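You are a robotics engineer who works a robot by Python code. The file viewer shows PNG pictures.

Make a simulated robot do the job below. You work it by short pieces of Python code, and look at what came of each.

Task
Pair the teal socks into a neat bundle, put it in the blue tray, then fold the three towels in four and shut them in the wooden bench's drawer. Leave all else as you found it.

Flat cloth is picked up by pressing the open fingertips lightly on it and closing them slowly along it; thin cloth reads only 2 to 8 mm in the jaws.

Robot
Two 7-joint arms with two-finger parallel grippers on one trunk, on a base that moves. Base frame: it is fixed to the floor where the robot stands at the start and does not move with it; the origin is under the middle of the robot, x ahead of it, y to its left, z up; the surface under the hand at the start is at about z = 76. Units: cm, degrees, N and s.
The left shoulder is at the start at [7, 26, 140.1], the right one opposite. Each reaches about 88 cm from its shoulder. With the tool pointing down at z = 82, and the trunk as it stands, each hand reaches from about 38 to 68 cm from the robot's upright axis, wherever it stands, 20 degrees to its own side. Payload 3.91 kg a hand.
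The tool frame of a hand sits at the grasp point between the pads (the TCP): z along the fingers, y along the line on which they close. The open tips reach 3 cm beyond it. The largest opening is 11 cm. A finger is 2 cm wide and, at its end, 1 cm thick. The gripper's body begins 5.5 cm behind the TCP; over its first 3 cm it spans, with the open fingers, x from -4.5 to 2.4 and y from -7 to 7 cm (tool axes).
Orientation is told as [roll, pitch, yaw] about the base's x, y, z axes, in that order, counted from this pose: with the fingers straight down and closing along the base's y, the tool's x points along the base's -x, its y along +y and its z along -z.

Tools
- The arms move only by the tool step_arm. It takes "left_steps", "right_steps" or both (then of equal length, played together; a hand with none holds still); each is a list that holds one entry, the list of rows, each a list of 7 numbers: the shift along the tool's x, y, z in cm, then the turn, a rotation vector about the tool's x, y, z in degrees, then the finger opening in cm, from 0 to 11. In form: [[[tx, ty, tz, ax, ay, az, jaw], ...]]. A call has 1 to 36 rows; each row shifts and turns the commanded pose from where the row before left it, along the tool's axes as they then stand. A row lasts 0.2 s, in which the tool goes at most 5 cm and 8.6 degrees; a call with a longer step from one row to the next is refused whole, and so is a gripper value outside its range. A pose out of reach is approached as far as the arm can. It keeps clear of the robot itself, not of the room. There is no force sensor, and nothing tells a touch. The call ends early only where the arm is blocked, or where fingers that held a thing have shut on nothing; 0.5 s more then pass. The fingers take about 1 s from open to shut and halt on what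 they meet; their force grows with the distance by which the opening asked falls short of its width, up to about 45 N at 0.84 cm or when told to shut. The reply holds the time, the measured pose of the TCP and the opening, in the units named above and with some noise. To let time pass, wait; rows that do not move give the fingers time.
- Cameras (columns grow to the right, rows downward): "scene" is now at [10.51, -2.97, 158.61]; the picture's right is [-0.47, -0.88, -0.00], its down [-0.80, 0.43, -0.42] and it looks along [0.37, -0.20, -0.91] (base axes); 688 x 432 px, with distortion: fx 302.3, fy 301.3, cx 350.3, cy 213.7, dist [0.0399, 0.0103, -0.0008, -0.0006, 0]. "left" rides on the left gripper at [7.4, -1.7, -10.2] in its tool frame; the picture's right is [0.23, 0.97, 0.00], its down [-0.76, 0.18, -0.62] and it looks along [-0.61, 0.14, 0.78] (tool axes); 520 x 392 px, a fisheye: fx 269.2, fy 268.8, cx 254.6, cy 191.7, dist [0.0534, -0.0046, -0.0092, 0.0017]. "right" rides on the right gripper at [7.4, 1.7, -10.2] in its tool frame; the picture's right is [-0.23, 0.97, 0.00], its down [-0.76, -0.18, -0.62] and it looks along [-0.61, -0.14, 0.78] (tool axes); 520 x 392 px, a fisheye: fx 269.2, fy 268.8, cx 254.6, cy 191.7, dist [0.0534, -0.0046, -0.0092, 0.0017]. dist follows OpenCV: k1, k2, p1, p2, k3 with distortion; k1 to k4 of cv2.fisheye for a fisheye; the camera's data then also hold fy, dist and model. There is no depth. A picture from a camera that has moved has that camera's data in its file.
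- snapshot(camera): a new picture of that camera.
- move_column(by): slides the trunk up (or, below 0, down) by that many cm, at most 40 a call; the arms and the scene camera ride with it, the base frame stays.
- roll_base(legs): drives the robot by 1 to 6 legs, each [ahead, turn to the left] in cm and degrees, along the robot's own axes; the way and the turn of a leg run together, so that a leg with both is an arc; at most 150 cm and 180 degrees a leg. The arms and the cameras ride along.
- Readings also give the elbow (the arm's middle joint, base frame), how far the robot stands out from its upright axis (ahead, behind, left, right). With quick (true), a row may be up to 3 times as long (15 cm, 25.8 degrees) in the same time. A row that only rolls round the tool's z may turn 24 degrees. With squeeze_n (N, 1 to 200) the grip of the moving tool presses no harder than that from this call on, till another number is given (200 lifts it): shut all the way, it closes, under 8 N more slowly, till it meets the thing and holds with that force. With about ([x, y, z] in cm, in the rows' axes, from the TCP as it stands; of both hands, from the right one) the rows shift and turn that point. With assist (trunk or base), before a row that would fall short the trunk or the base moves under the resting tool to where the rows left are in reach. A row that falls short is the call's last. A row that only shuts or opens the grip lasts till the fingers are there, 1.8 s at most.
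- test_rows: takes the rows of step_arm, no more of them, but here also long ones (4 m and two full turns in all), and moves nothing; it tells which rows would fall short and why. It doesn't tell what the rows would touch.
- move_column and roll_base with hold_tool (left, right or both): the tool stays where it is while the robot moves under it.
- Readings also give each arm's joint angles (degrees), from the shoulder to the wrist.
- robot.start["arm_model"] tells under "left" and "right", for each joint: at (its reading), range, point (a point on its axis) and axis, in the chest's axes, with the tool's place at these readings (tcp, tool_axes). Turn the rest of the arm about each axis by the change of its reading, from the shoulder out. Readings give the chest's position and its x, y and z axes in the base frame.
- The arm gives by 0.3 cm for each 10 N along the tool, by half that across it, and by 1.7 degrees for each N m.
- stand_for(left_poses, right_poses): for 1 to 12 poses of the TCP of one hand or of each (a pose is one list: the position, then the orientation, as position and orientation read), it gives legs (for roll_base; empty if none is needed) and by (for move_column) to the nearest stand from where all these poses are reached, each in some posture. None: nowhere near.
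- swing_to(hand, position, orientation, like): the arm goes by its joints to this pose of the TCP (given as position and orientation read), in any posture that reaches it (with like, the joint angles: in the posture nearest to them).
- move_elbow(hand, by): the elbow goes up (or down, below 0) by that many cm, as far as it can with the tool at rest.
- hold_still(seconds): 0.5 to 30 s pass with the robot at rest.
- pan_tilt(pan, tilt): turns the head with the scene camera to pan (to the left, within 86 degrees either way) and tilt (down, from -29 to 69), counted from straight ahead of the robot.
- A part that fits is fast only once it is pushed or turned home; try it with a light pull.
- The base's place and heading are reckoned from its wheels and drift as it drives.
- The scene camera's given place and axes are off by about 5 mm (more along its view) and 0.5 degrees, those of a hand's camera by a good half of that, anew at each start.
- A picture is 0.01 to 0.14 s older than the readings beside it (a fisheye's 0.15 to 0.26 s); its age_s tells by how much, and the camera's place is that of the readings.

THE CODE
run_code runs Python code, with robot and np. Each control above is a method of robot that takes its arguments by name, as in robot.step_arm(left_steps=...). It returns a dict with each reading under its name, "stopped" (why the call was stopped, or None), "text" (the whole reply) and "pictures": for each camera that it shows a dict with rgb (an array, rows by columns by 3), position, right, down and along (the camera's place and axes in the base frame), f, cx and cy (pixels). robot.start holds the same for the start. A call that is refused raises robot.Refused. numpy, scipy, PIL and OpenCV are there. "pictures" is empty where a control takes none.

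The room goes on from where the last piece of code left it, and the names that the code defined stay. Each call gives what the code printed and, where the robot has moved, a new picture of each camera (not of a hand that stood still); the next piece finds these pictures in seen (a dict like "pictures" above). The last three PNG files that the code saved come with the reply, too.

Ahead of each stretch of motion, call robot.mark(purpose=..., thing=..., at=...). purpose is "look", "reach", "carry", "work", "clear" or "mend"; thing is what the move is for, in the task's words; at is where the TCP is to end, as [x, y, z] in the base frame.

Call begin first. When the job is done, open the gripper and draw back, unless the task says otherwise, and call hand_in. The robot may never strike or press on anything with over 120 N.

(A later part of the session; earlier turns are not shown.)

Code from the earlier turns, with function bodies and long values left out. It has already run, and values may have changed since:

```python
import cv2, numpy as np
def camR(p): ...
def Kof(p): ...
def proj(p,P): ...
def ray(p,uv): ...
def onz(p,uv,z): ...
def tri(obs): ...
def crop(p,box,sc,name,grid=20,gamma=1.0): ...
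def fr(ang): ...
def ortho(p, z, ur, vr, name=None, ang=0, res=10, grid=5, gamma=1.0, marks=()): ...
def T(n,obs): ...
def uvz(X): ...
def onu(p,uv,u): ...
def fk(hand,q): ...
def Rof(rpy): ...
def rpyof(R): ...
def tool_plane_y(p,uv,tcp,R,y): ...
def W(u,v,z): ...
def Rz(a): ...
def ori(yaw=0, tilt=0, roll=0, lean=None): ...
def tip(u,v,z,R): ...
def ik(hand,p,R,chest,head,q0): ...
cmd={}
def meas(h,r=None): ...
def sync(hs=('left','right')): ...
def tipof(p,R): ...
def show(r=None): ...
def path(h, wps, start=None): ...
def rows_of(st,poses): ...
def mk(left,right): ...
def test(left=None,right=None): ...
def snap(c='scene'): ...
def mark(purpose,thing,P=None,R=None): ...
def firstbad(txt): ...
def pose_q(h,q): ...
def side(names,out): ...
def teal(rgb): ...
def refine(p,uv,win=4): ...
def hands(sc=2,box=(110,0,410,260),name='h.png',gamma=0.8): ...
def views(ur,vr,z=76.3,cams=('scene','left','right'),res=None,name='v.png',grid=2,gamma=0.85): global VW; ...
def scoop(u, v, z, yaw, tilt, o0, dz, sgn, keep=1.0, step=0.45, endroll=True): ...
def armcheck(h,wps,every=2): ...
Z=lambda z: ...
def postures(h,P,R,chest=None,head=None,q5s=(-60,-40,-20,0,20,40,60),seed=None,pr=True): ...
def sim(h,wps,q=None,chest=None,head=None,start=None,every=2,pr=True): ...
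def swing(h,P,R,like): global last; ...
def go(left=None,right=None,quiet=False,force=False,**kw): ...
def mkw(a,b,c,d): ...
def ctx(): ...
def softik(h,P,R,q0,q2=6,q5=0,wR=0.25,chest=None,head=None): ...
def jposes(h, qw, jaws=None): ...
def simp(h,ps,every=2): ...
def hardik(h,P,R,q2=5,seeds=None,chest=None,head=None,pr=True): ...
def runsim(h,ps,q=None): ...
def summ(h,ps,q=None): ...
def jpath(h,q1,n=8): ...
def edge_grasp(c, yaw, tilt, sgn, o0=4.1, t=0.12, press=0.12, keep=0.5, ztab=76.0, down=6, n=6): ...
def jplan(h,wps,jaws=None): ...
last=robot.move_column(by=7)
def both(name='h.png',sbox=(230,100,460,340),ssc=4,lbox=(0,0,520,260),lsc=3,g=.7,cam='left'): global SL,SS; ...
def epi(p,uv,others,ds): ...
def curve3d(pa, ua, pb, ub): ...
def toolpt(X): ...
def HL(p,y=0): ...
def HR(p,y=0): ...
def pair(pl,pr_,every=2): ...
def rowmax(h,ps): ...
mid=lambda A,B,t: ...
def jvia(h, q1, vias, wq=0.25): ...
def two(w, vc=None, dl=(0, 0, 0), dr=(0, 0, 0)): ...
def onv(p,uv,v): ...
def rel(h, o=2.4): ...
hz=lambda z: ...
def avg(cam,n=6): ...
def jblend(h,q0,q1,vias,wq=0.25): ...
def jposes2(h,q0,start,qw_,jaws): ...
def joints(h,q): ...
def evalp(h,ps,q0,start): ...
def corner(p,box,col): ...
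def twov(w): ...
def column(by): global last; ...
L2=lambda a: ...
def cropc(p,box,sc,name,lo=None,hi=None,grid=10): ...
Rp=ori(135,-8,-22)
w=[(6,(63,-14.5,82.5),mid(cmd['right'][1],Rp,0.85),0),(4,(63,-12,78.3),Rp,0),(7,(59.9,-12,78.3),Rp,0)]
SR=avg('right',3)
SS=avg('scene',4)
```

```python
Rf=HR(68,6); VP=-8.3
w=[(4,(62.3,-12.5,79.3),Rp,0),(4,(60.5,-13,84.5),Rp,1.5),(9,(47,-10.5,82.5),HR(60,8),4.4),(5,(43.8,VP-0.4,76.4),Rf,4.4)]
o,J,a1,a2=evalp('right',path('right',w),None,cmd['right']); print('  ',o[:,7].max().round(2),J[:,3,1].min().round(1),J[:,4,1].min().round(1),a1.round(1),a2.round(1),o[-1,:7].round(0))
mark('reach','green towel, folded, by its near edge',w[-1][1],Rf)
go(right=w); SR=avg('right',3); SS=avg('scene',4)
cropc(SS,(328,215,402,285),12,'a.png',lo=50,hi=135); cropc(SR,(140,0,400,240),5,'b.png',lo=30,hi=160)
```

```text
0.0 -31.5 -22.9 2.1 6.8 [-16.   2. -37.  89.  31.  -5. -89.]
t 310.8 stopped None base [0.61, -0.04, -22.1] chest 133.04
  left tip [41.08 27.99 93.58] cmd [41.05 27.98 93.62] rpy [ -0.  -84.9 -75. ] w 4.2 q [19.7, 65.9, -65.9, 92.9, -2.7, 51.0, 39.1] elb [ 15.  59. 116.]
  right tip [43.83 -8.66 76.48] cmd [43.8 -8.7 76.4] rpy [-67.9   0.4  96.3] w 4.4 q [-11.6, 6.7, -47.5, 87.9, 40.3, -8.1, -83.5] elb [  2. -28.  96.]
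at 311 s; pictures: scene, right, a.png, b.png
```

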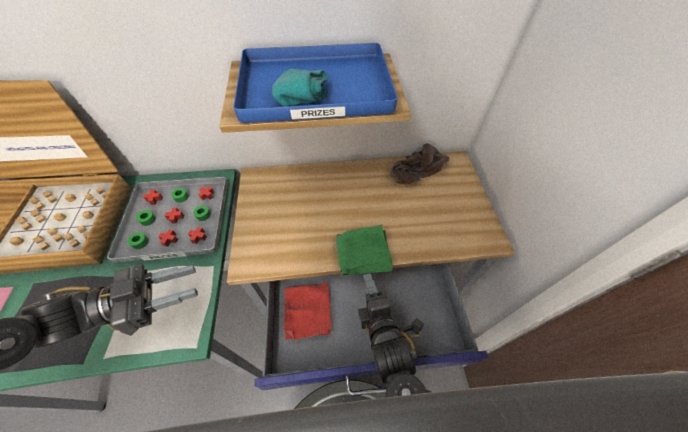

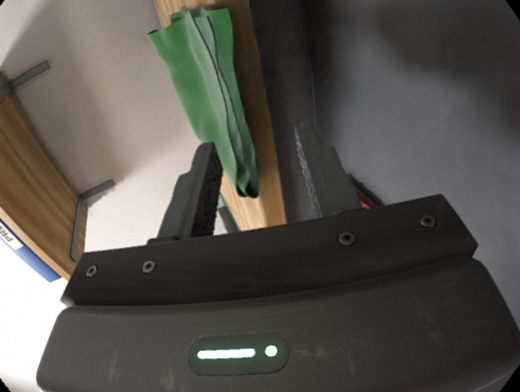

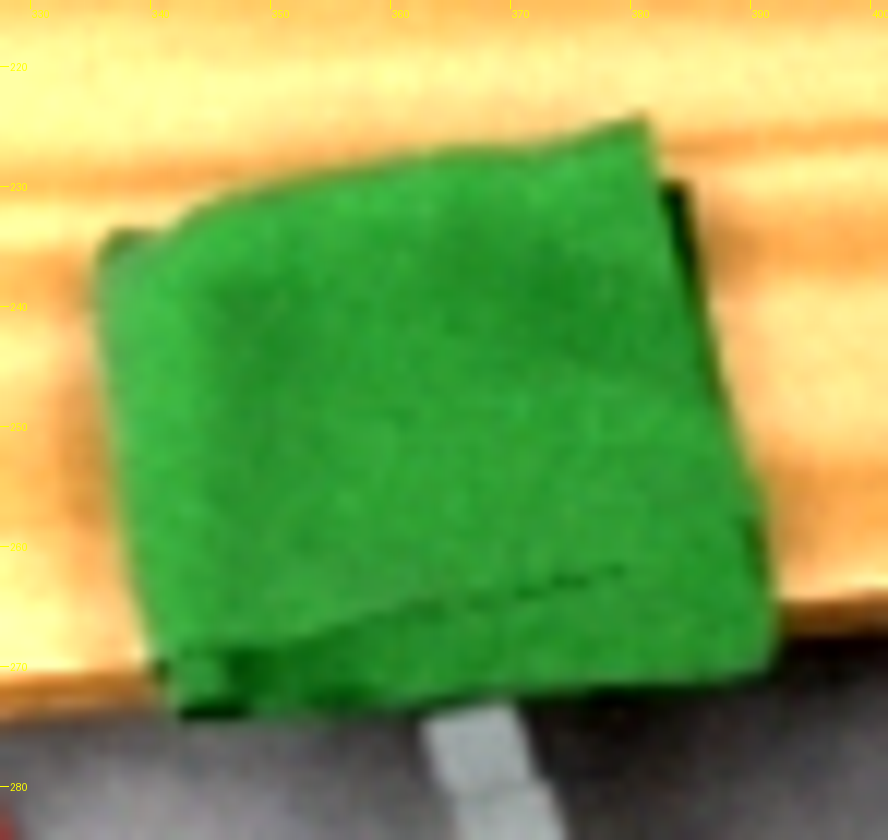

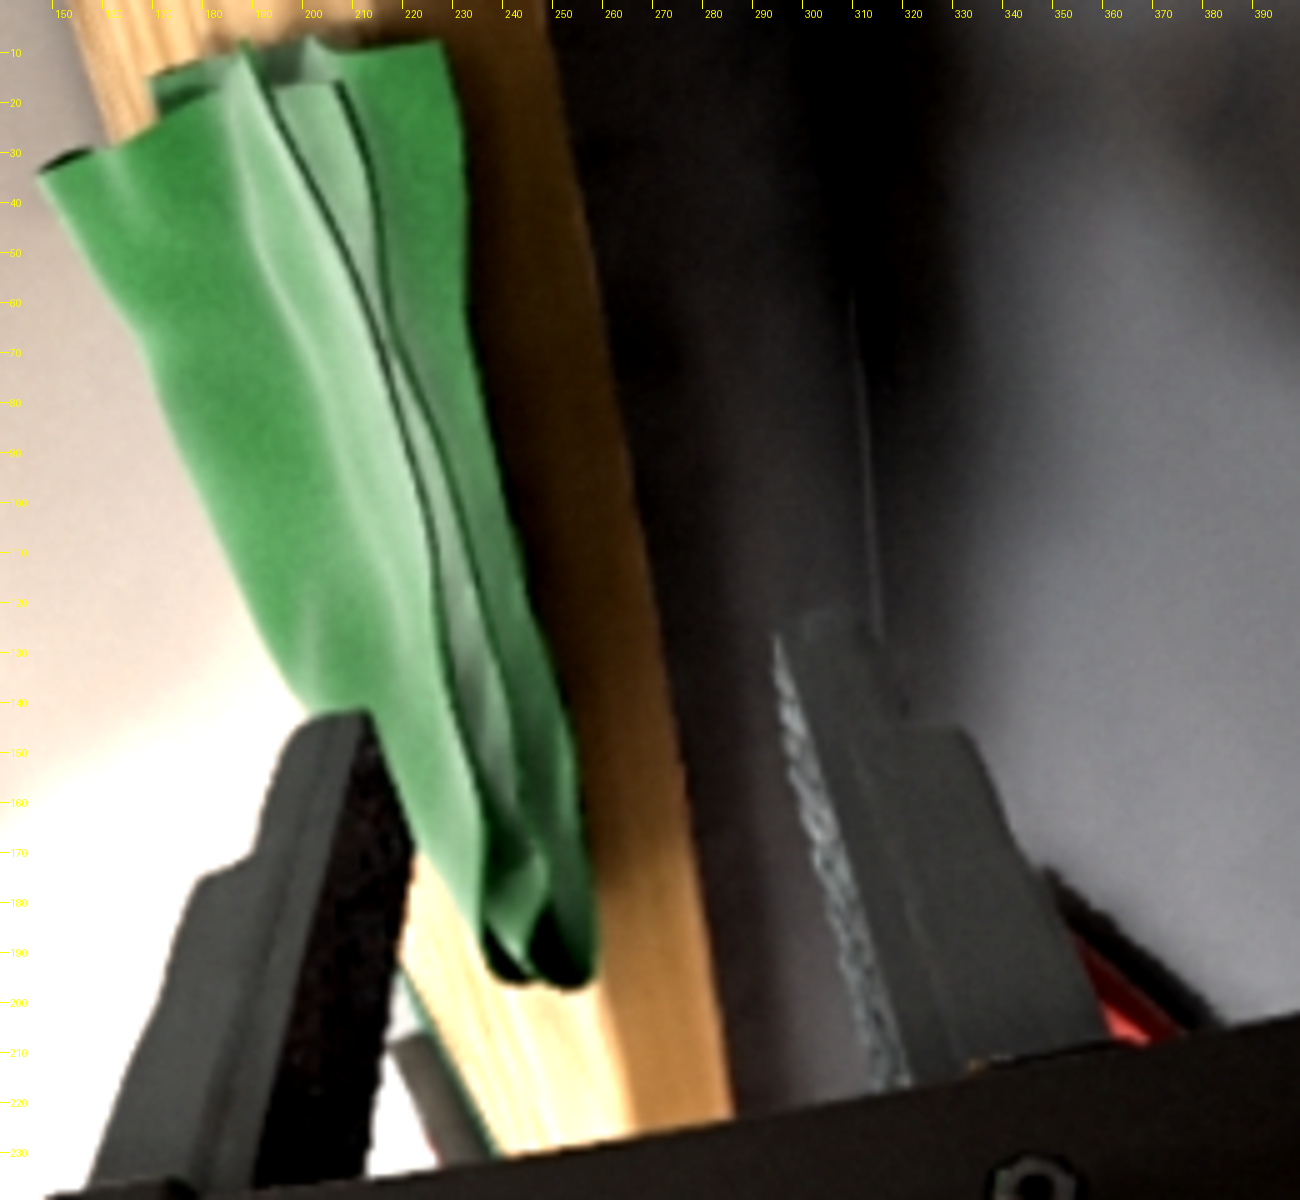

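```python
def LW(n,Lu,Lz,o,p,v,yaw=6,cmdo=None,H=HR):
    a=np.radians(p); return (n,(Lu+o/2*np.cos(a),v,Lz+o/2*np.sin(a)),H(p,yaw),o if cmdo is None else cmdo)
w=[LW(5,47.6,74.25,4.8,56,VP),LW(4,47.7,73.55,3.5,55,VP),LW(5,47.7,75.35,1.3,55,VP),LW(2,47.6,76.15,0.3,55,VP,cmdo=0),(1,None,None,0)]
go(right=w); SR=avg('right',2); SS=avg('scene',3)
cropc(SS,(328,215,402,295),11,'a.png',lo=50,hi=135); cropc(SR,(140,0,400,240),5,'b.png',lo=30,hi=160)
```

```text
t 314.4 stopped None base [0.61, -0.04, -22.1] chest 133.04
  left tip [41.04 28.01 93.58] cmd [41.05 27.98 93.62] rpy [  0.3 -84.9 -75.2] w 4.2 q [19.7, 65.9, -65.9, 92.9, -2.7, 51.0, 39.0] elb [ 15.  59. 116.]
  right tip [47.72 -8.28 76.5 ] cmd [47.69 -8.3  76.27] rpy [-55.3   0.4  96. ] w 0.42 q [-6.0, 4.8, -44.2, 91.8, 36.9, -29.6, -86.9] elb [  6. -27.  95.]
at 314 s; pictures: scene, right, a.png, b.png
```

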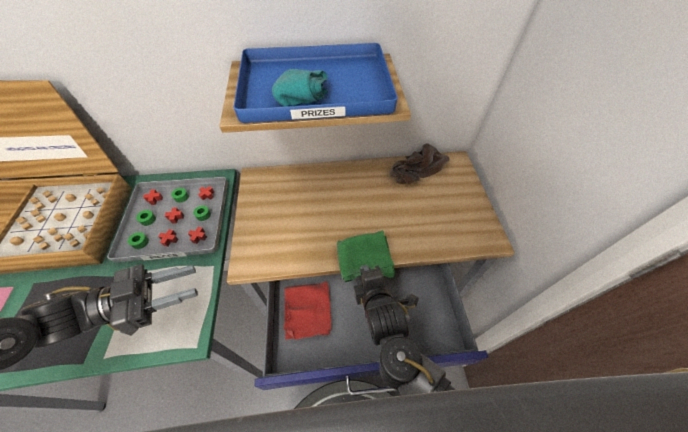

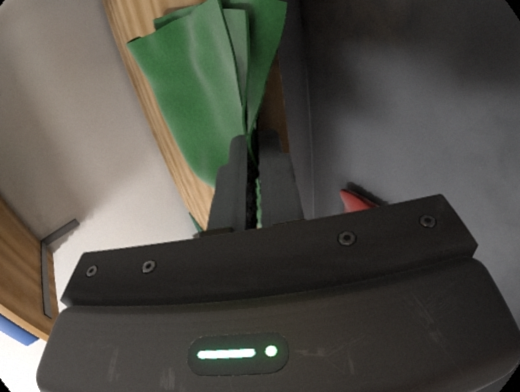

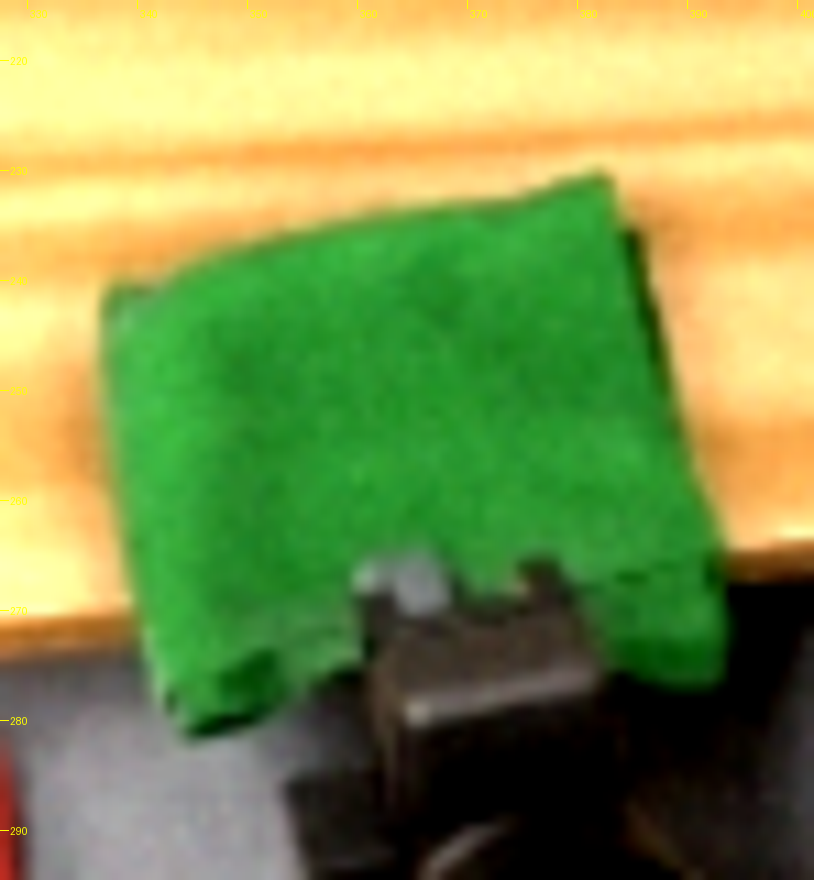

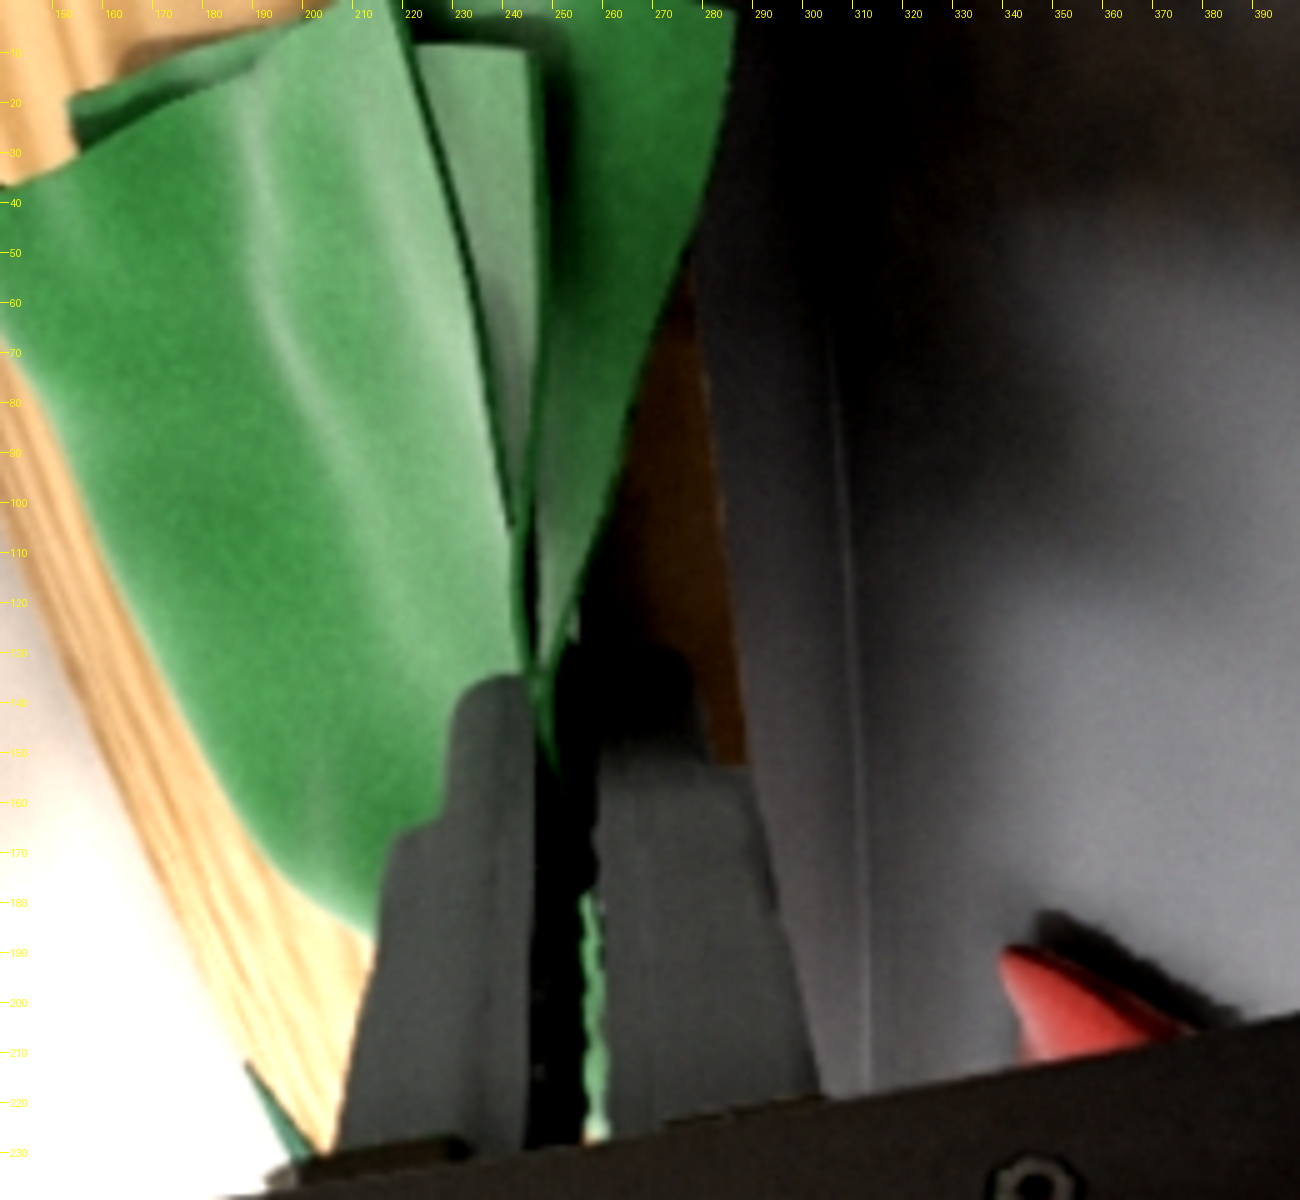

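```python
wd=[(5,(44.3,-8.1,74),HR(50,6),0),(5,(41.6,-7.7,69.6),HR(40,6),0),(6,(38.5,-7.4,67.2),HR(26,6),0)]
o,J,a1,a2=evalp('right',path('right',wd),None,cmd['right']); print('  ',o[:,7].max().round(2),J[:,3,1].min().round(1),a1.round(1),a2.round(1),o[-1,:7].round(0))
mark('carry','green towel, into the drawer',wd[-1][1],wd[-1][2])
go(right=wd); SR=avg('right',2); SS=avg('scene',6)
cropc(SS,(270,255,430,375),7,'a.png',lo=40,hi=150); cropc(SR,(80,0,420,250),4,'b.png',lo=10,hi=130); cropc(SS,(380,135,460,192),14,'c.png',lo=25,hi=110)
```

```text
0.0 -27.1 1.1 2.7 [ -8.   1. -41.  87.  32. -54. -87.]
t 317.9 stopped None base [0.61, -0.04, -22.1] chest 133.04
  left tip [41.09 27.99 93.57] cmd [41.05 27.98 93.62] rpy [ -0.  -84.9 -74.9] w 4.2 q [19.7, 65.9, -65.9, 92.9, -2.7, 51.0, 39.1] elb [ 15.  59. 116.]
  right tip [38.54 -7.34 67.32] cmd [38.5 -7.4 67.2] rpy [-25.8   0.3  96.1] w 0.39 q [-7.5, 0.9, -41.5, 87.1, 33.3, -54.2, -87.4] elb [  5. -25.  95.]
at 318 s; pictures: scene, right, a.png, b.png, c.png
```

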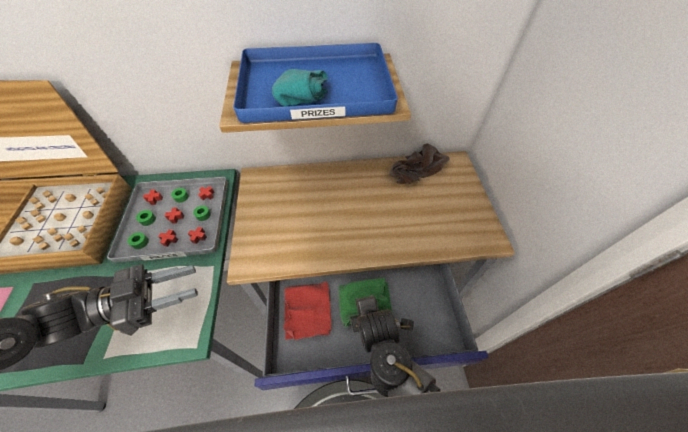

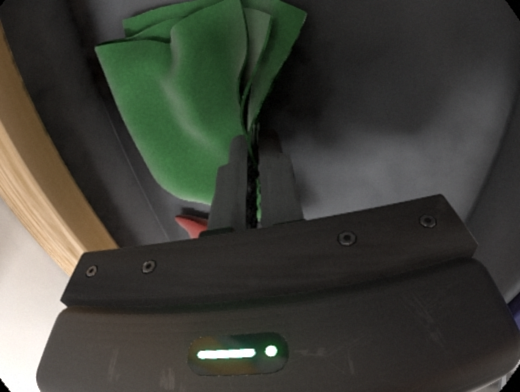

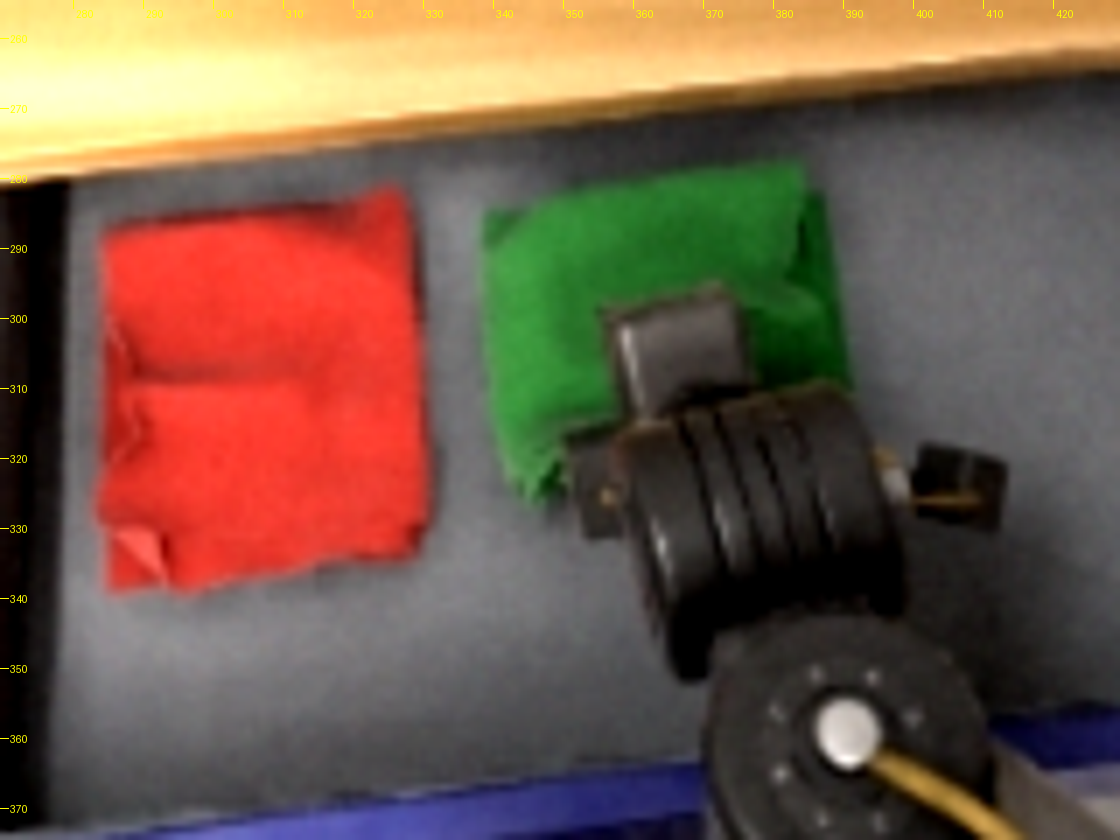

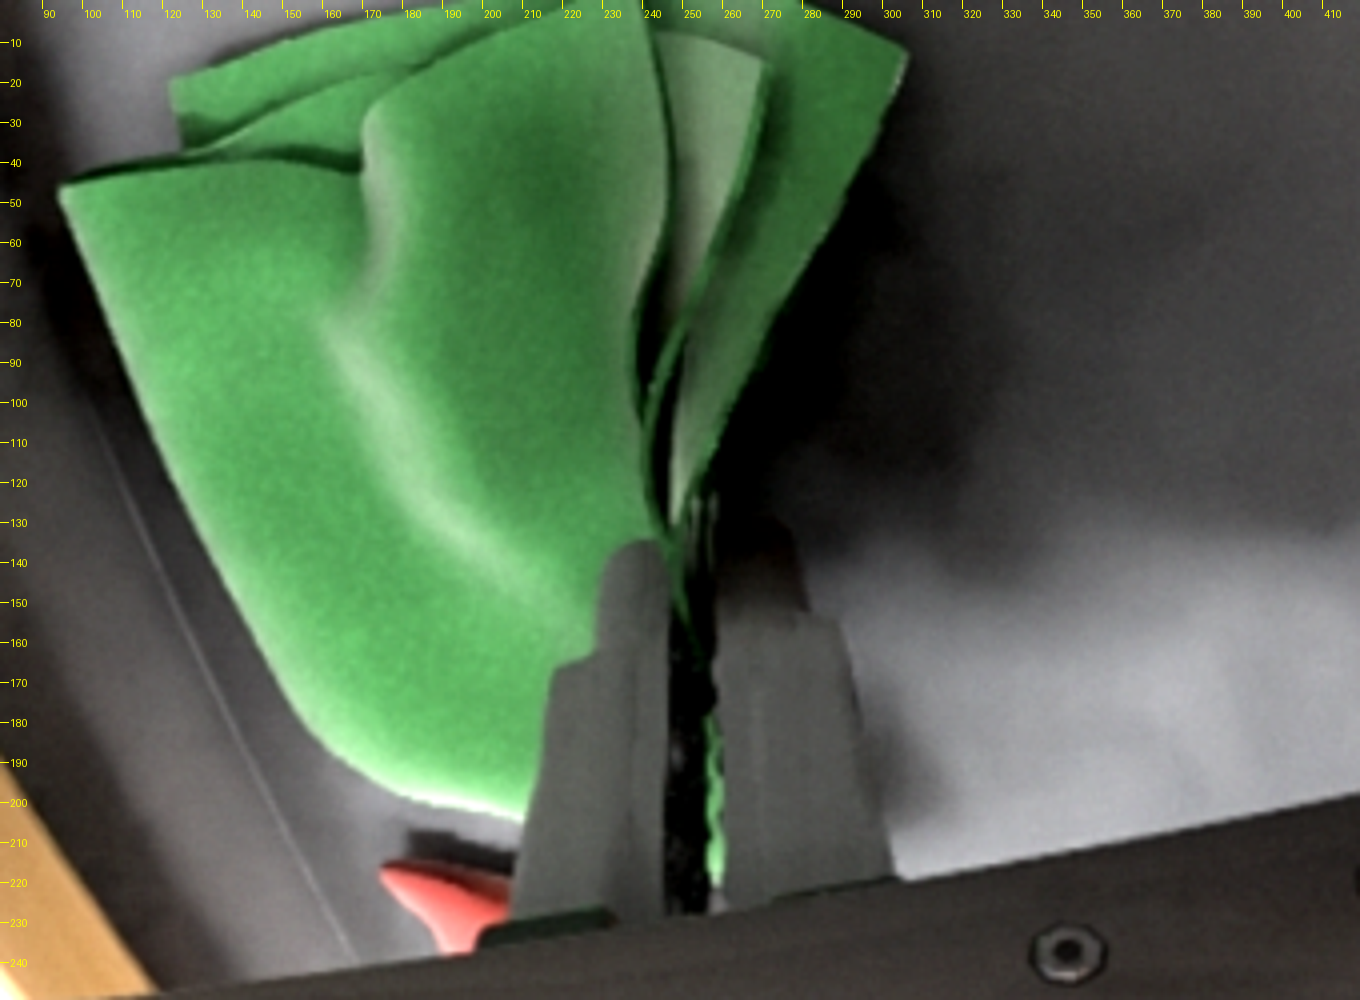

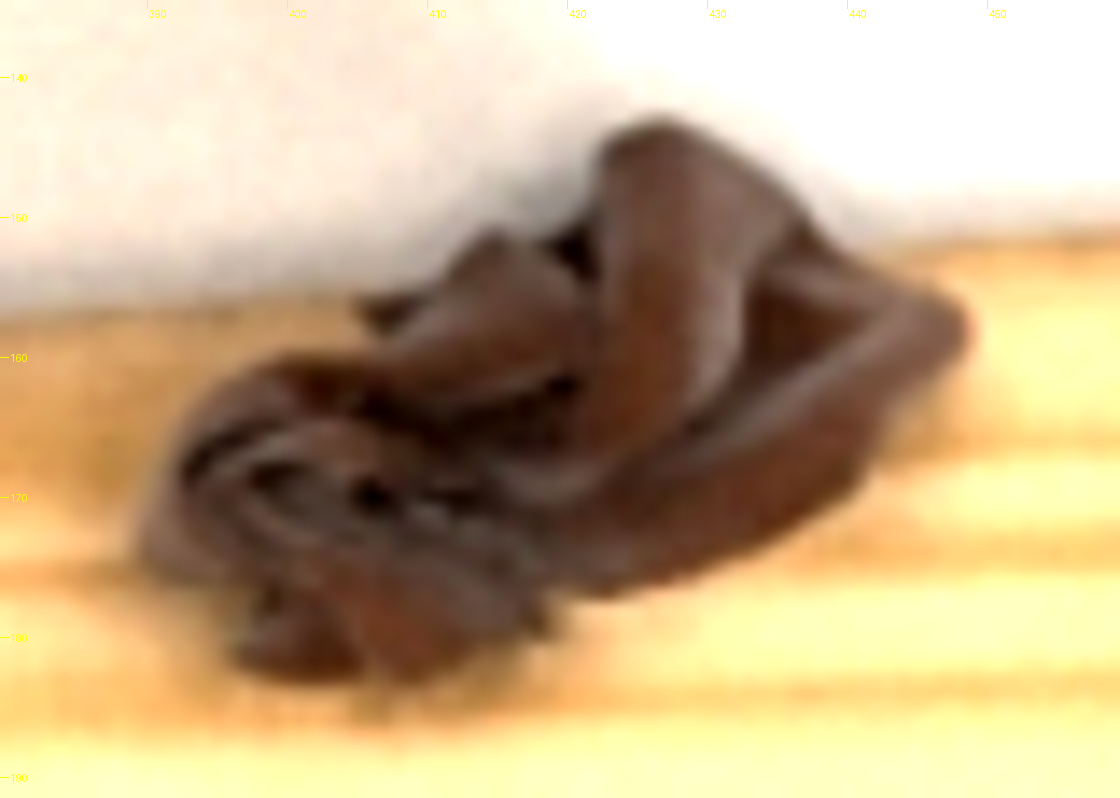

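```python
Rb_=ori(180,-52,0); R1=HR(19,6)
w=[(5,(36.9,-7.4,68.1),R1,4.6),(5,(35.8,-7.6,75),HR(21,6),4.6),(6,(46,-15,86),mid(HR(21,6),Rb_,0.4),5),(12,(76,-29,91),Rb_,6)]
ps=path('right',w); o,J,a1,a2=evalp('right',ps,None,cmd['right']); print('  ',o[:,7].max().round(2),J[:,3,1].min().round(1),J[:,4,1].min().round(1),a1.round(1),a2.round(1),o[-1,:7].round(0),o[:,:7].min(0).round(0),np.abs(np.diff(o[:,:7],axis=0)).max().round(0))
print(o[::3,14:].round(0).tolist()); test(right=w)
mark('clear','green towel, let go in the drawer',w[1][1],w[1][2])
go(right=ps[:10]); SS=avg('scene',4); SR=snap('right')
cropc(SS,(270,255,430,375),7,'a.png',lo=40,hi=150); cropc(SR,(80,0,420,250),3,'b.png',lo=10,hi=130)
```

```text
0.01 -41.1 -31.6 3.7 6.8 [  29.   14.  -14.   74.  -11.  -48. -154.] [  -8.    1. -108.   74.  -11.  -96. -154.] 21.0
[[38.0, -7.0, 67.0], [37.0, -7.0, 68.0], [36.0, -7.0, 70.0], [36.0, -8.0, 75.0], [39.0, -10.0, 81.0], [46.0, -15.0, 86.0], [54.0, -19.0, 88.0], [64.0, -24.0, 90.0], [72.0, -27.0, 91.0], [76.0, -29.0, 91.0]]
right_steps 28 max step 3.66 6.82
every row is in reach
t 320.5 stopped None base [0.61, -0.04, -22.1] chest 133.01
  left tip [41.09 28.   93.56] cmd [41.05 27.98 93.62] rpy [ -0.2 -84.9 -74.8] w 4.2 q [19.7, 65.9, -65.9, 93.0, -2.7, 51.0, 39.1] elb [ 15.  59. 116.]
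  right tip [35.87 -7.54 75.08] cmd [35.8 -7.6 75. ] rpy [-21.    0.2  96.2] w 4.56 q [2.4, 8.9, -65.2, 103.0, 69.3, -76.9, -100.2] elb [ 10. -29.  95.]
at 320 s; pictures: scene, right, a.png, b.png
```

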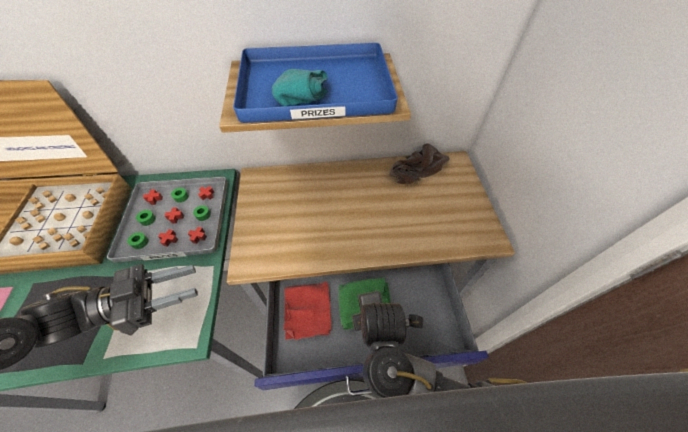

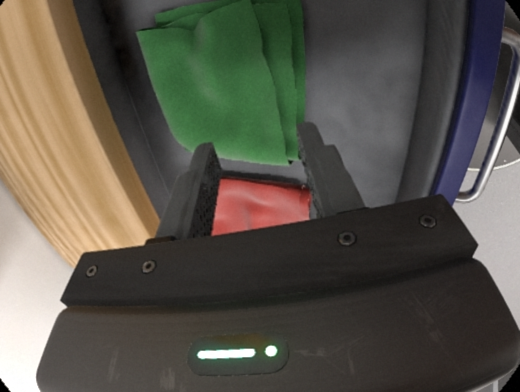

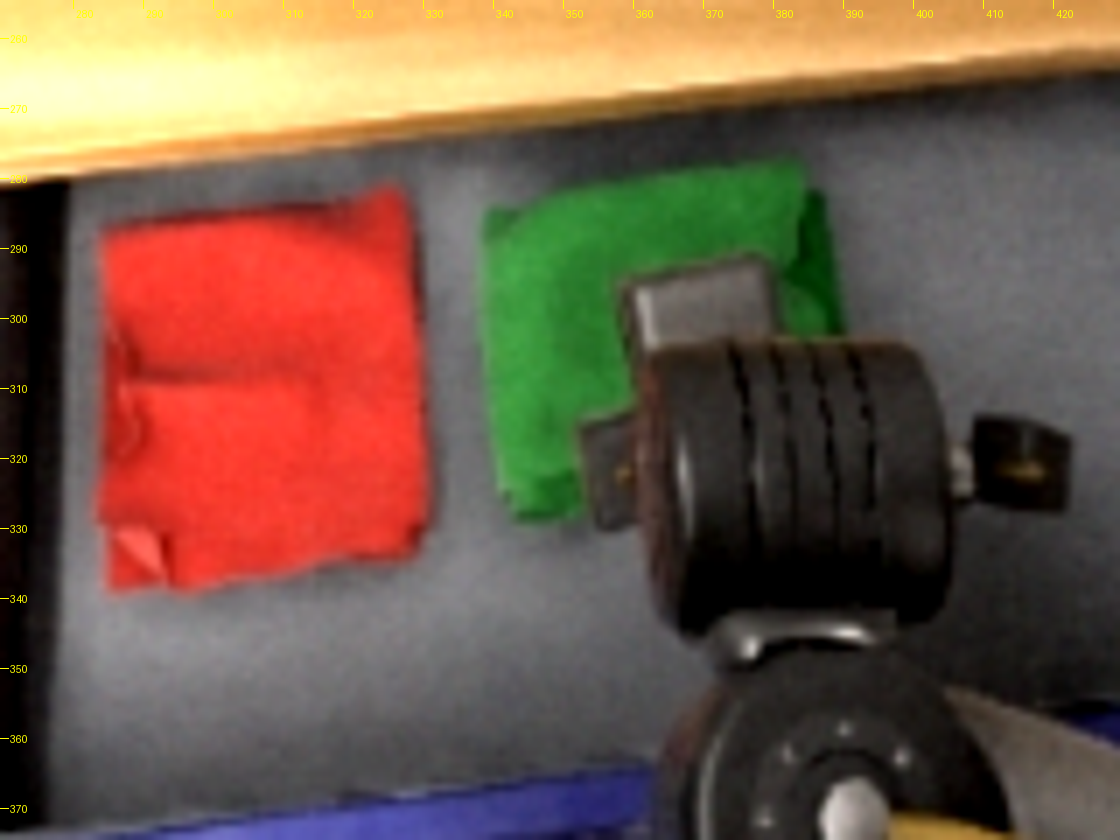

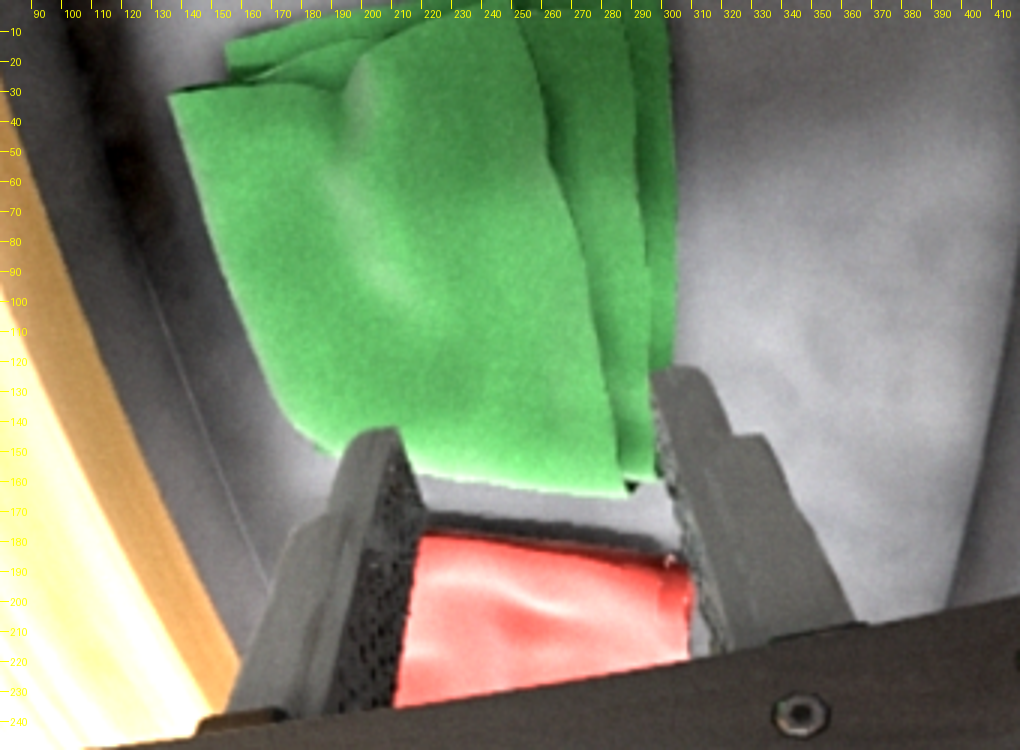

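```python
q0=np.array(last['right_joint angles']); qe=hardik('right',(76,-29,91),Rb_,q2=10,seeds=[[29,14,-14,74,-11,-48,-154]])[0]
v=jblend('right',q0,qe,[(0.25,(42,-12,84)),(0.6,(59,-21,90))])
ps=jposes('right',[(6,v[0]),(6,v[1]),(8,qe)],[5,5.5,6]); o,J,a1,a2=evalp('right',ps,None,cmd['right']); print('  ',o[:,7].max().round(2),J[:,3,1].min().round(1),J[:,4,1].min().round(1),a1.round(1),a2.round(1),o[-1,:7].round(0),o[:,:7].min(0).round(0),np.abs(np.diff(o[:,:7],axis=0)).max().round(0))
print(o[::2,14:].round(0).tolist())
assert J[:,3,1].min()>-44 and a2<8.5
mark('reach','brown towel',(76,-29,91),Rb_)
go(right=ps[:16],quiet=True); SRa=snap('right'); go(right=ps[16:]); SR=avg('right',5); SS=avg('scene',3)
def cropg(p,box,sc,name,gain=2.0,gamma=0.8,grid=20):
    q=dict(p); q['rgb']=np.clip(p['rgb'].astype(float)*gain,0,255).astype(np.uint8); crop(q,box,sc,name,grid=grid,gamma=gamma)
cropg(SR,(120,0,440,230),5,'a.png',gain=1.8); cropg(SRa,(120,0,440,230),4,'b.png',gain=1.8)
```

```text
[  28.    9.   -7.   75.   -9.  -49. -164.] elb [ 28. -32. 101.] j5 [ 51. -31. 103.] j6 [ 59. -29. 105.]
   0.0 -41.5 -33.4 3.7 7.0 [  36.   26.  -37.   74.  -14.  -45. -126.] [   1.    9.  -64.   74.  -14.  -76. -126.] 6.0
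[[36.0, -8.0, 75.0], [38.0, -9.0, 79.0], [41.0, -11.0, 83.0], [44.0, -13.0, 85.0], [50.0, -16.0, 87.0], [56.0, -19.0, 89.0], [62.0, -23.0, 91.0], [68.0, -26.0, 91.0], [73.0, -28.0, 91.0], [76.0, -29.0, 91.0]]
t 325.6 stopped None base [0.61, -0.04, -22.1] chest 133.0
  left tip [41.06 27.98 93.58] cmd [41.05 27.98 93.62] rpy [ -0.  -84.9 -75. ] w 4.2 q [19.7, 65.9, -65.9, 93.0, -2.7, 51.0, 39.1] elb [ 15.  59. 116.]
  right tip [ 76.04 -28.86  91.11] cmd [ 76. -29.  91.] rpy [   0.4   51.9 -179.5] w 6.08 q [36.7, 26.3, -37.6, 74.5, -14.6, -45.1, -126.0] elb [ 30. -41. 107.]
at 326 s; pictures: scene, right, a.png, b.png
```

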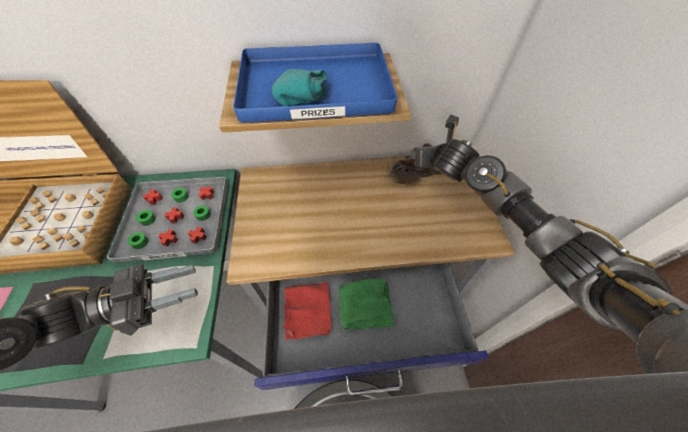

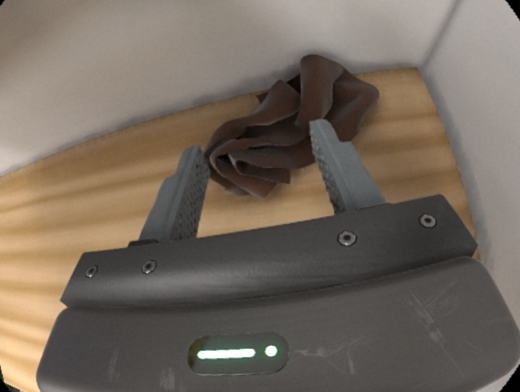

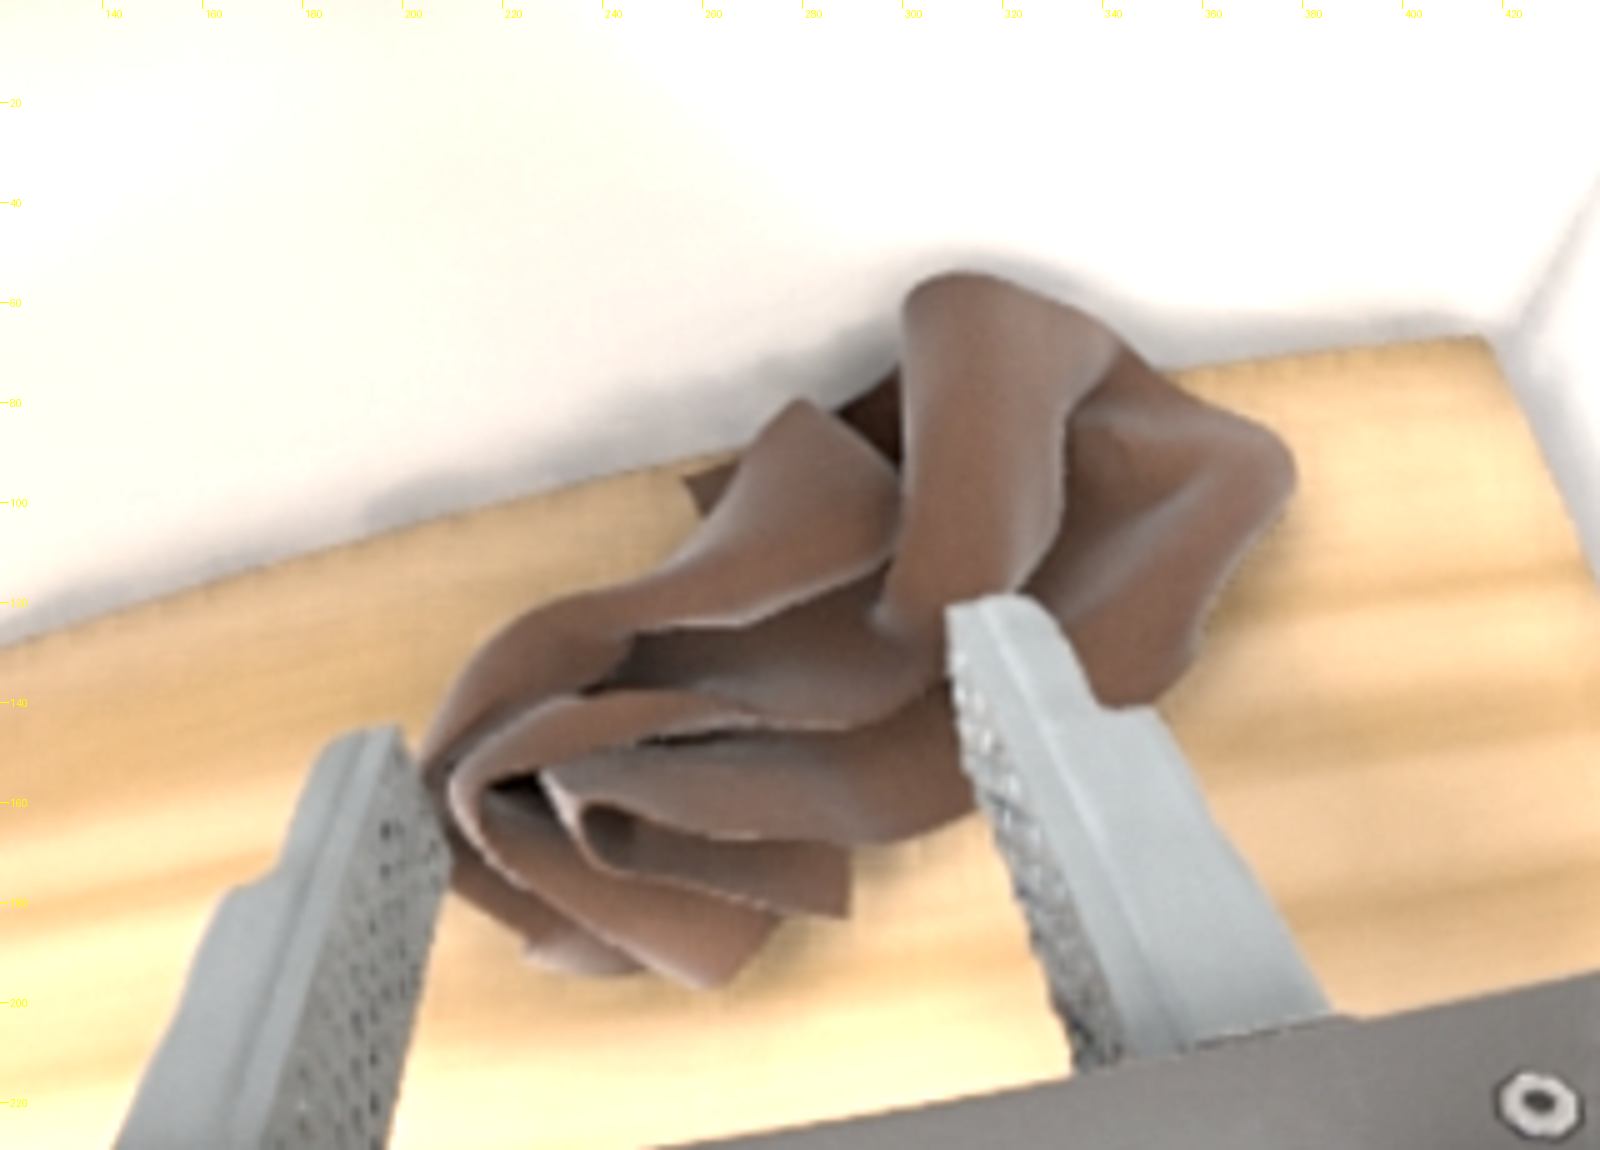

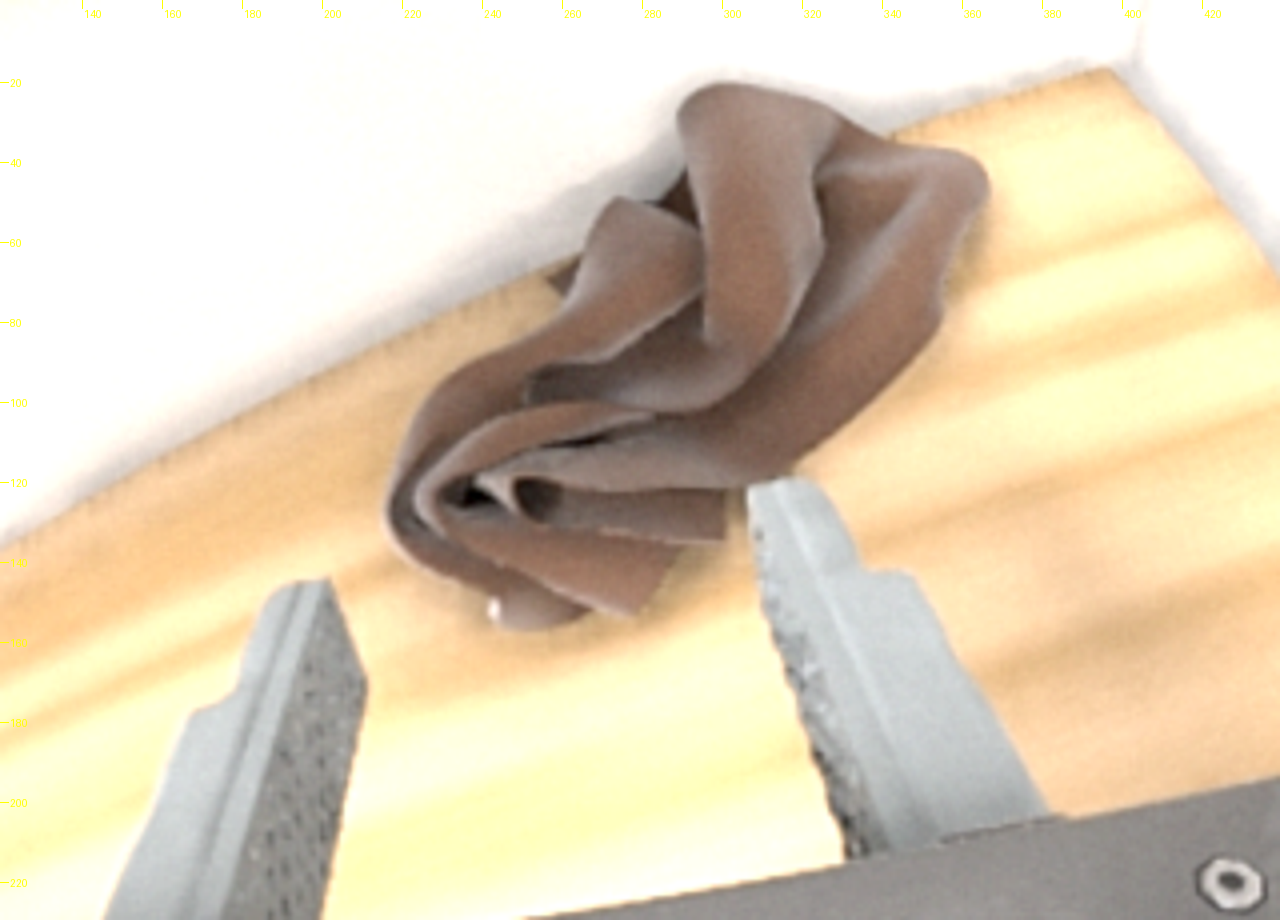

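```python
for nm,a,b in (('corner',(289.5,183),(300.5,134.7)),('edgeback',(289.5,168.5),(300.5,122)),('pleat tip',(263,197.5),(278,152.5)),('edge mid',(255,175.5),(270,132)),('edge bend',(240,172),(255,130)),('top',(227,153),(238,118.5)),('back corner',(256,95.5),(256,68)),('peak',(280,79.5),(274,49)),('left tip',(224,191),(242,151))):
    T(nm,[(SR,a),(SRa,b)])
print(proj(SS,tri([(SR,(289.5,183)),(SRa,(300.5,134.7))])[0]))
cropg(SR,(205,135,320,210),12,'a.png',gain=2.2,grid=10); cropg(SRa,(215,95,330,170),12,'b.png',gain=2.2,grid=10)
```

```text
corner [ 60.62 -57.27  76.34] uv 77.66 -30.39 [0.04, 0.04]
edgeback [ 61.97 -58.28  76.27] uv 79.29 -30.82 [0.11, 0.11]
pleat tip [ 60.78 -53.92  76.39] uv 76.55 -27.23 [0.07, 0.07]
edge mid [ 62.8  -54.6   77.92] uv 78.68 -27.1 [0.13, 0.13]
edge bend [ 63.59 -53.45  79.1 ] uv 78.98 -25.73 [0.1, 0.1]
top [ 66.69 -53.13  78.34] uv 81.74 -24.28 [0.03, 0.03]
back corner [ 72.22 -59.79  76.71] uv 89.36 -28.38 [0.02, 0.02]
peak [ 71.69 -63.08  78.01] uv 90.1 -31.63 [0.02, 0.02]
left tip [ 63.03 -50.87  78.41] uv 77.49 -23.55 [0.02, 0.02]
[[418.66 179.7 ]]
at 326 s; pictures: a.png, b.png
```

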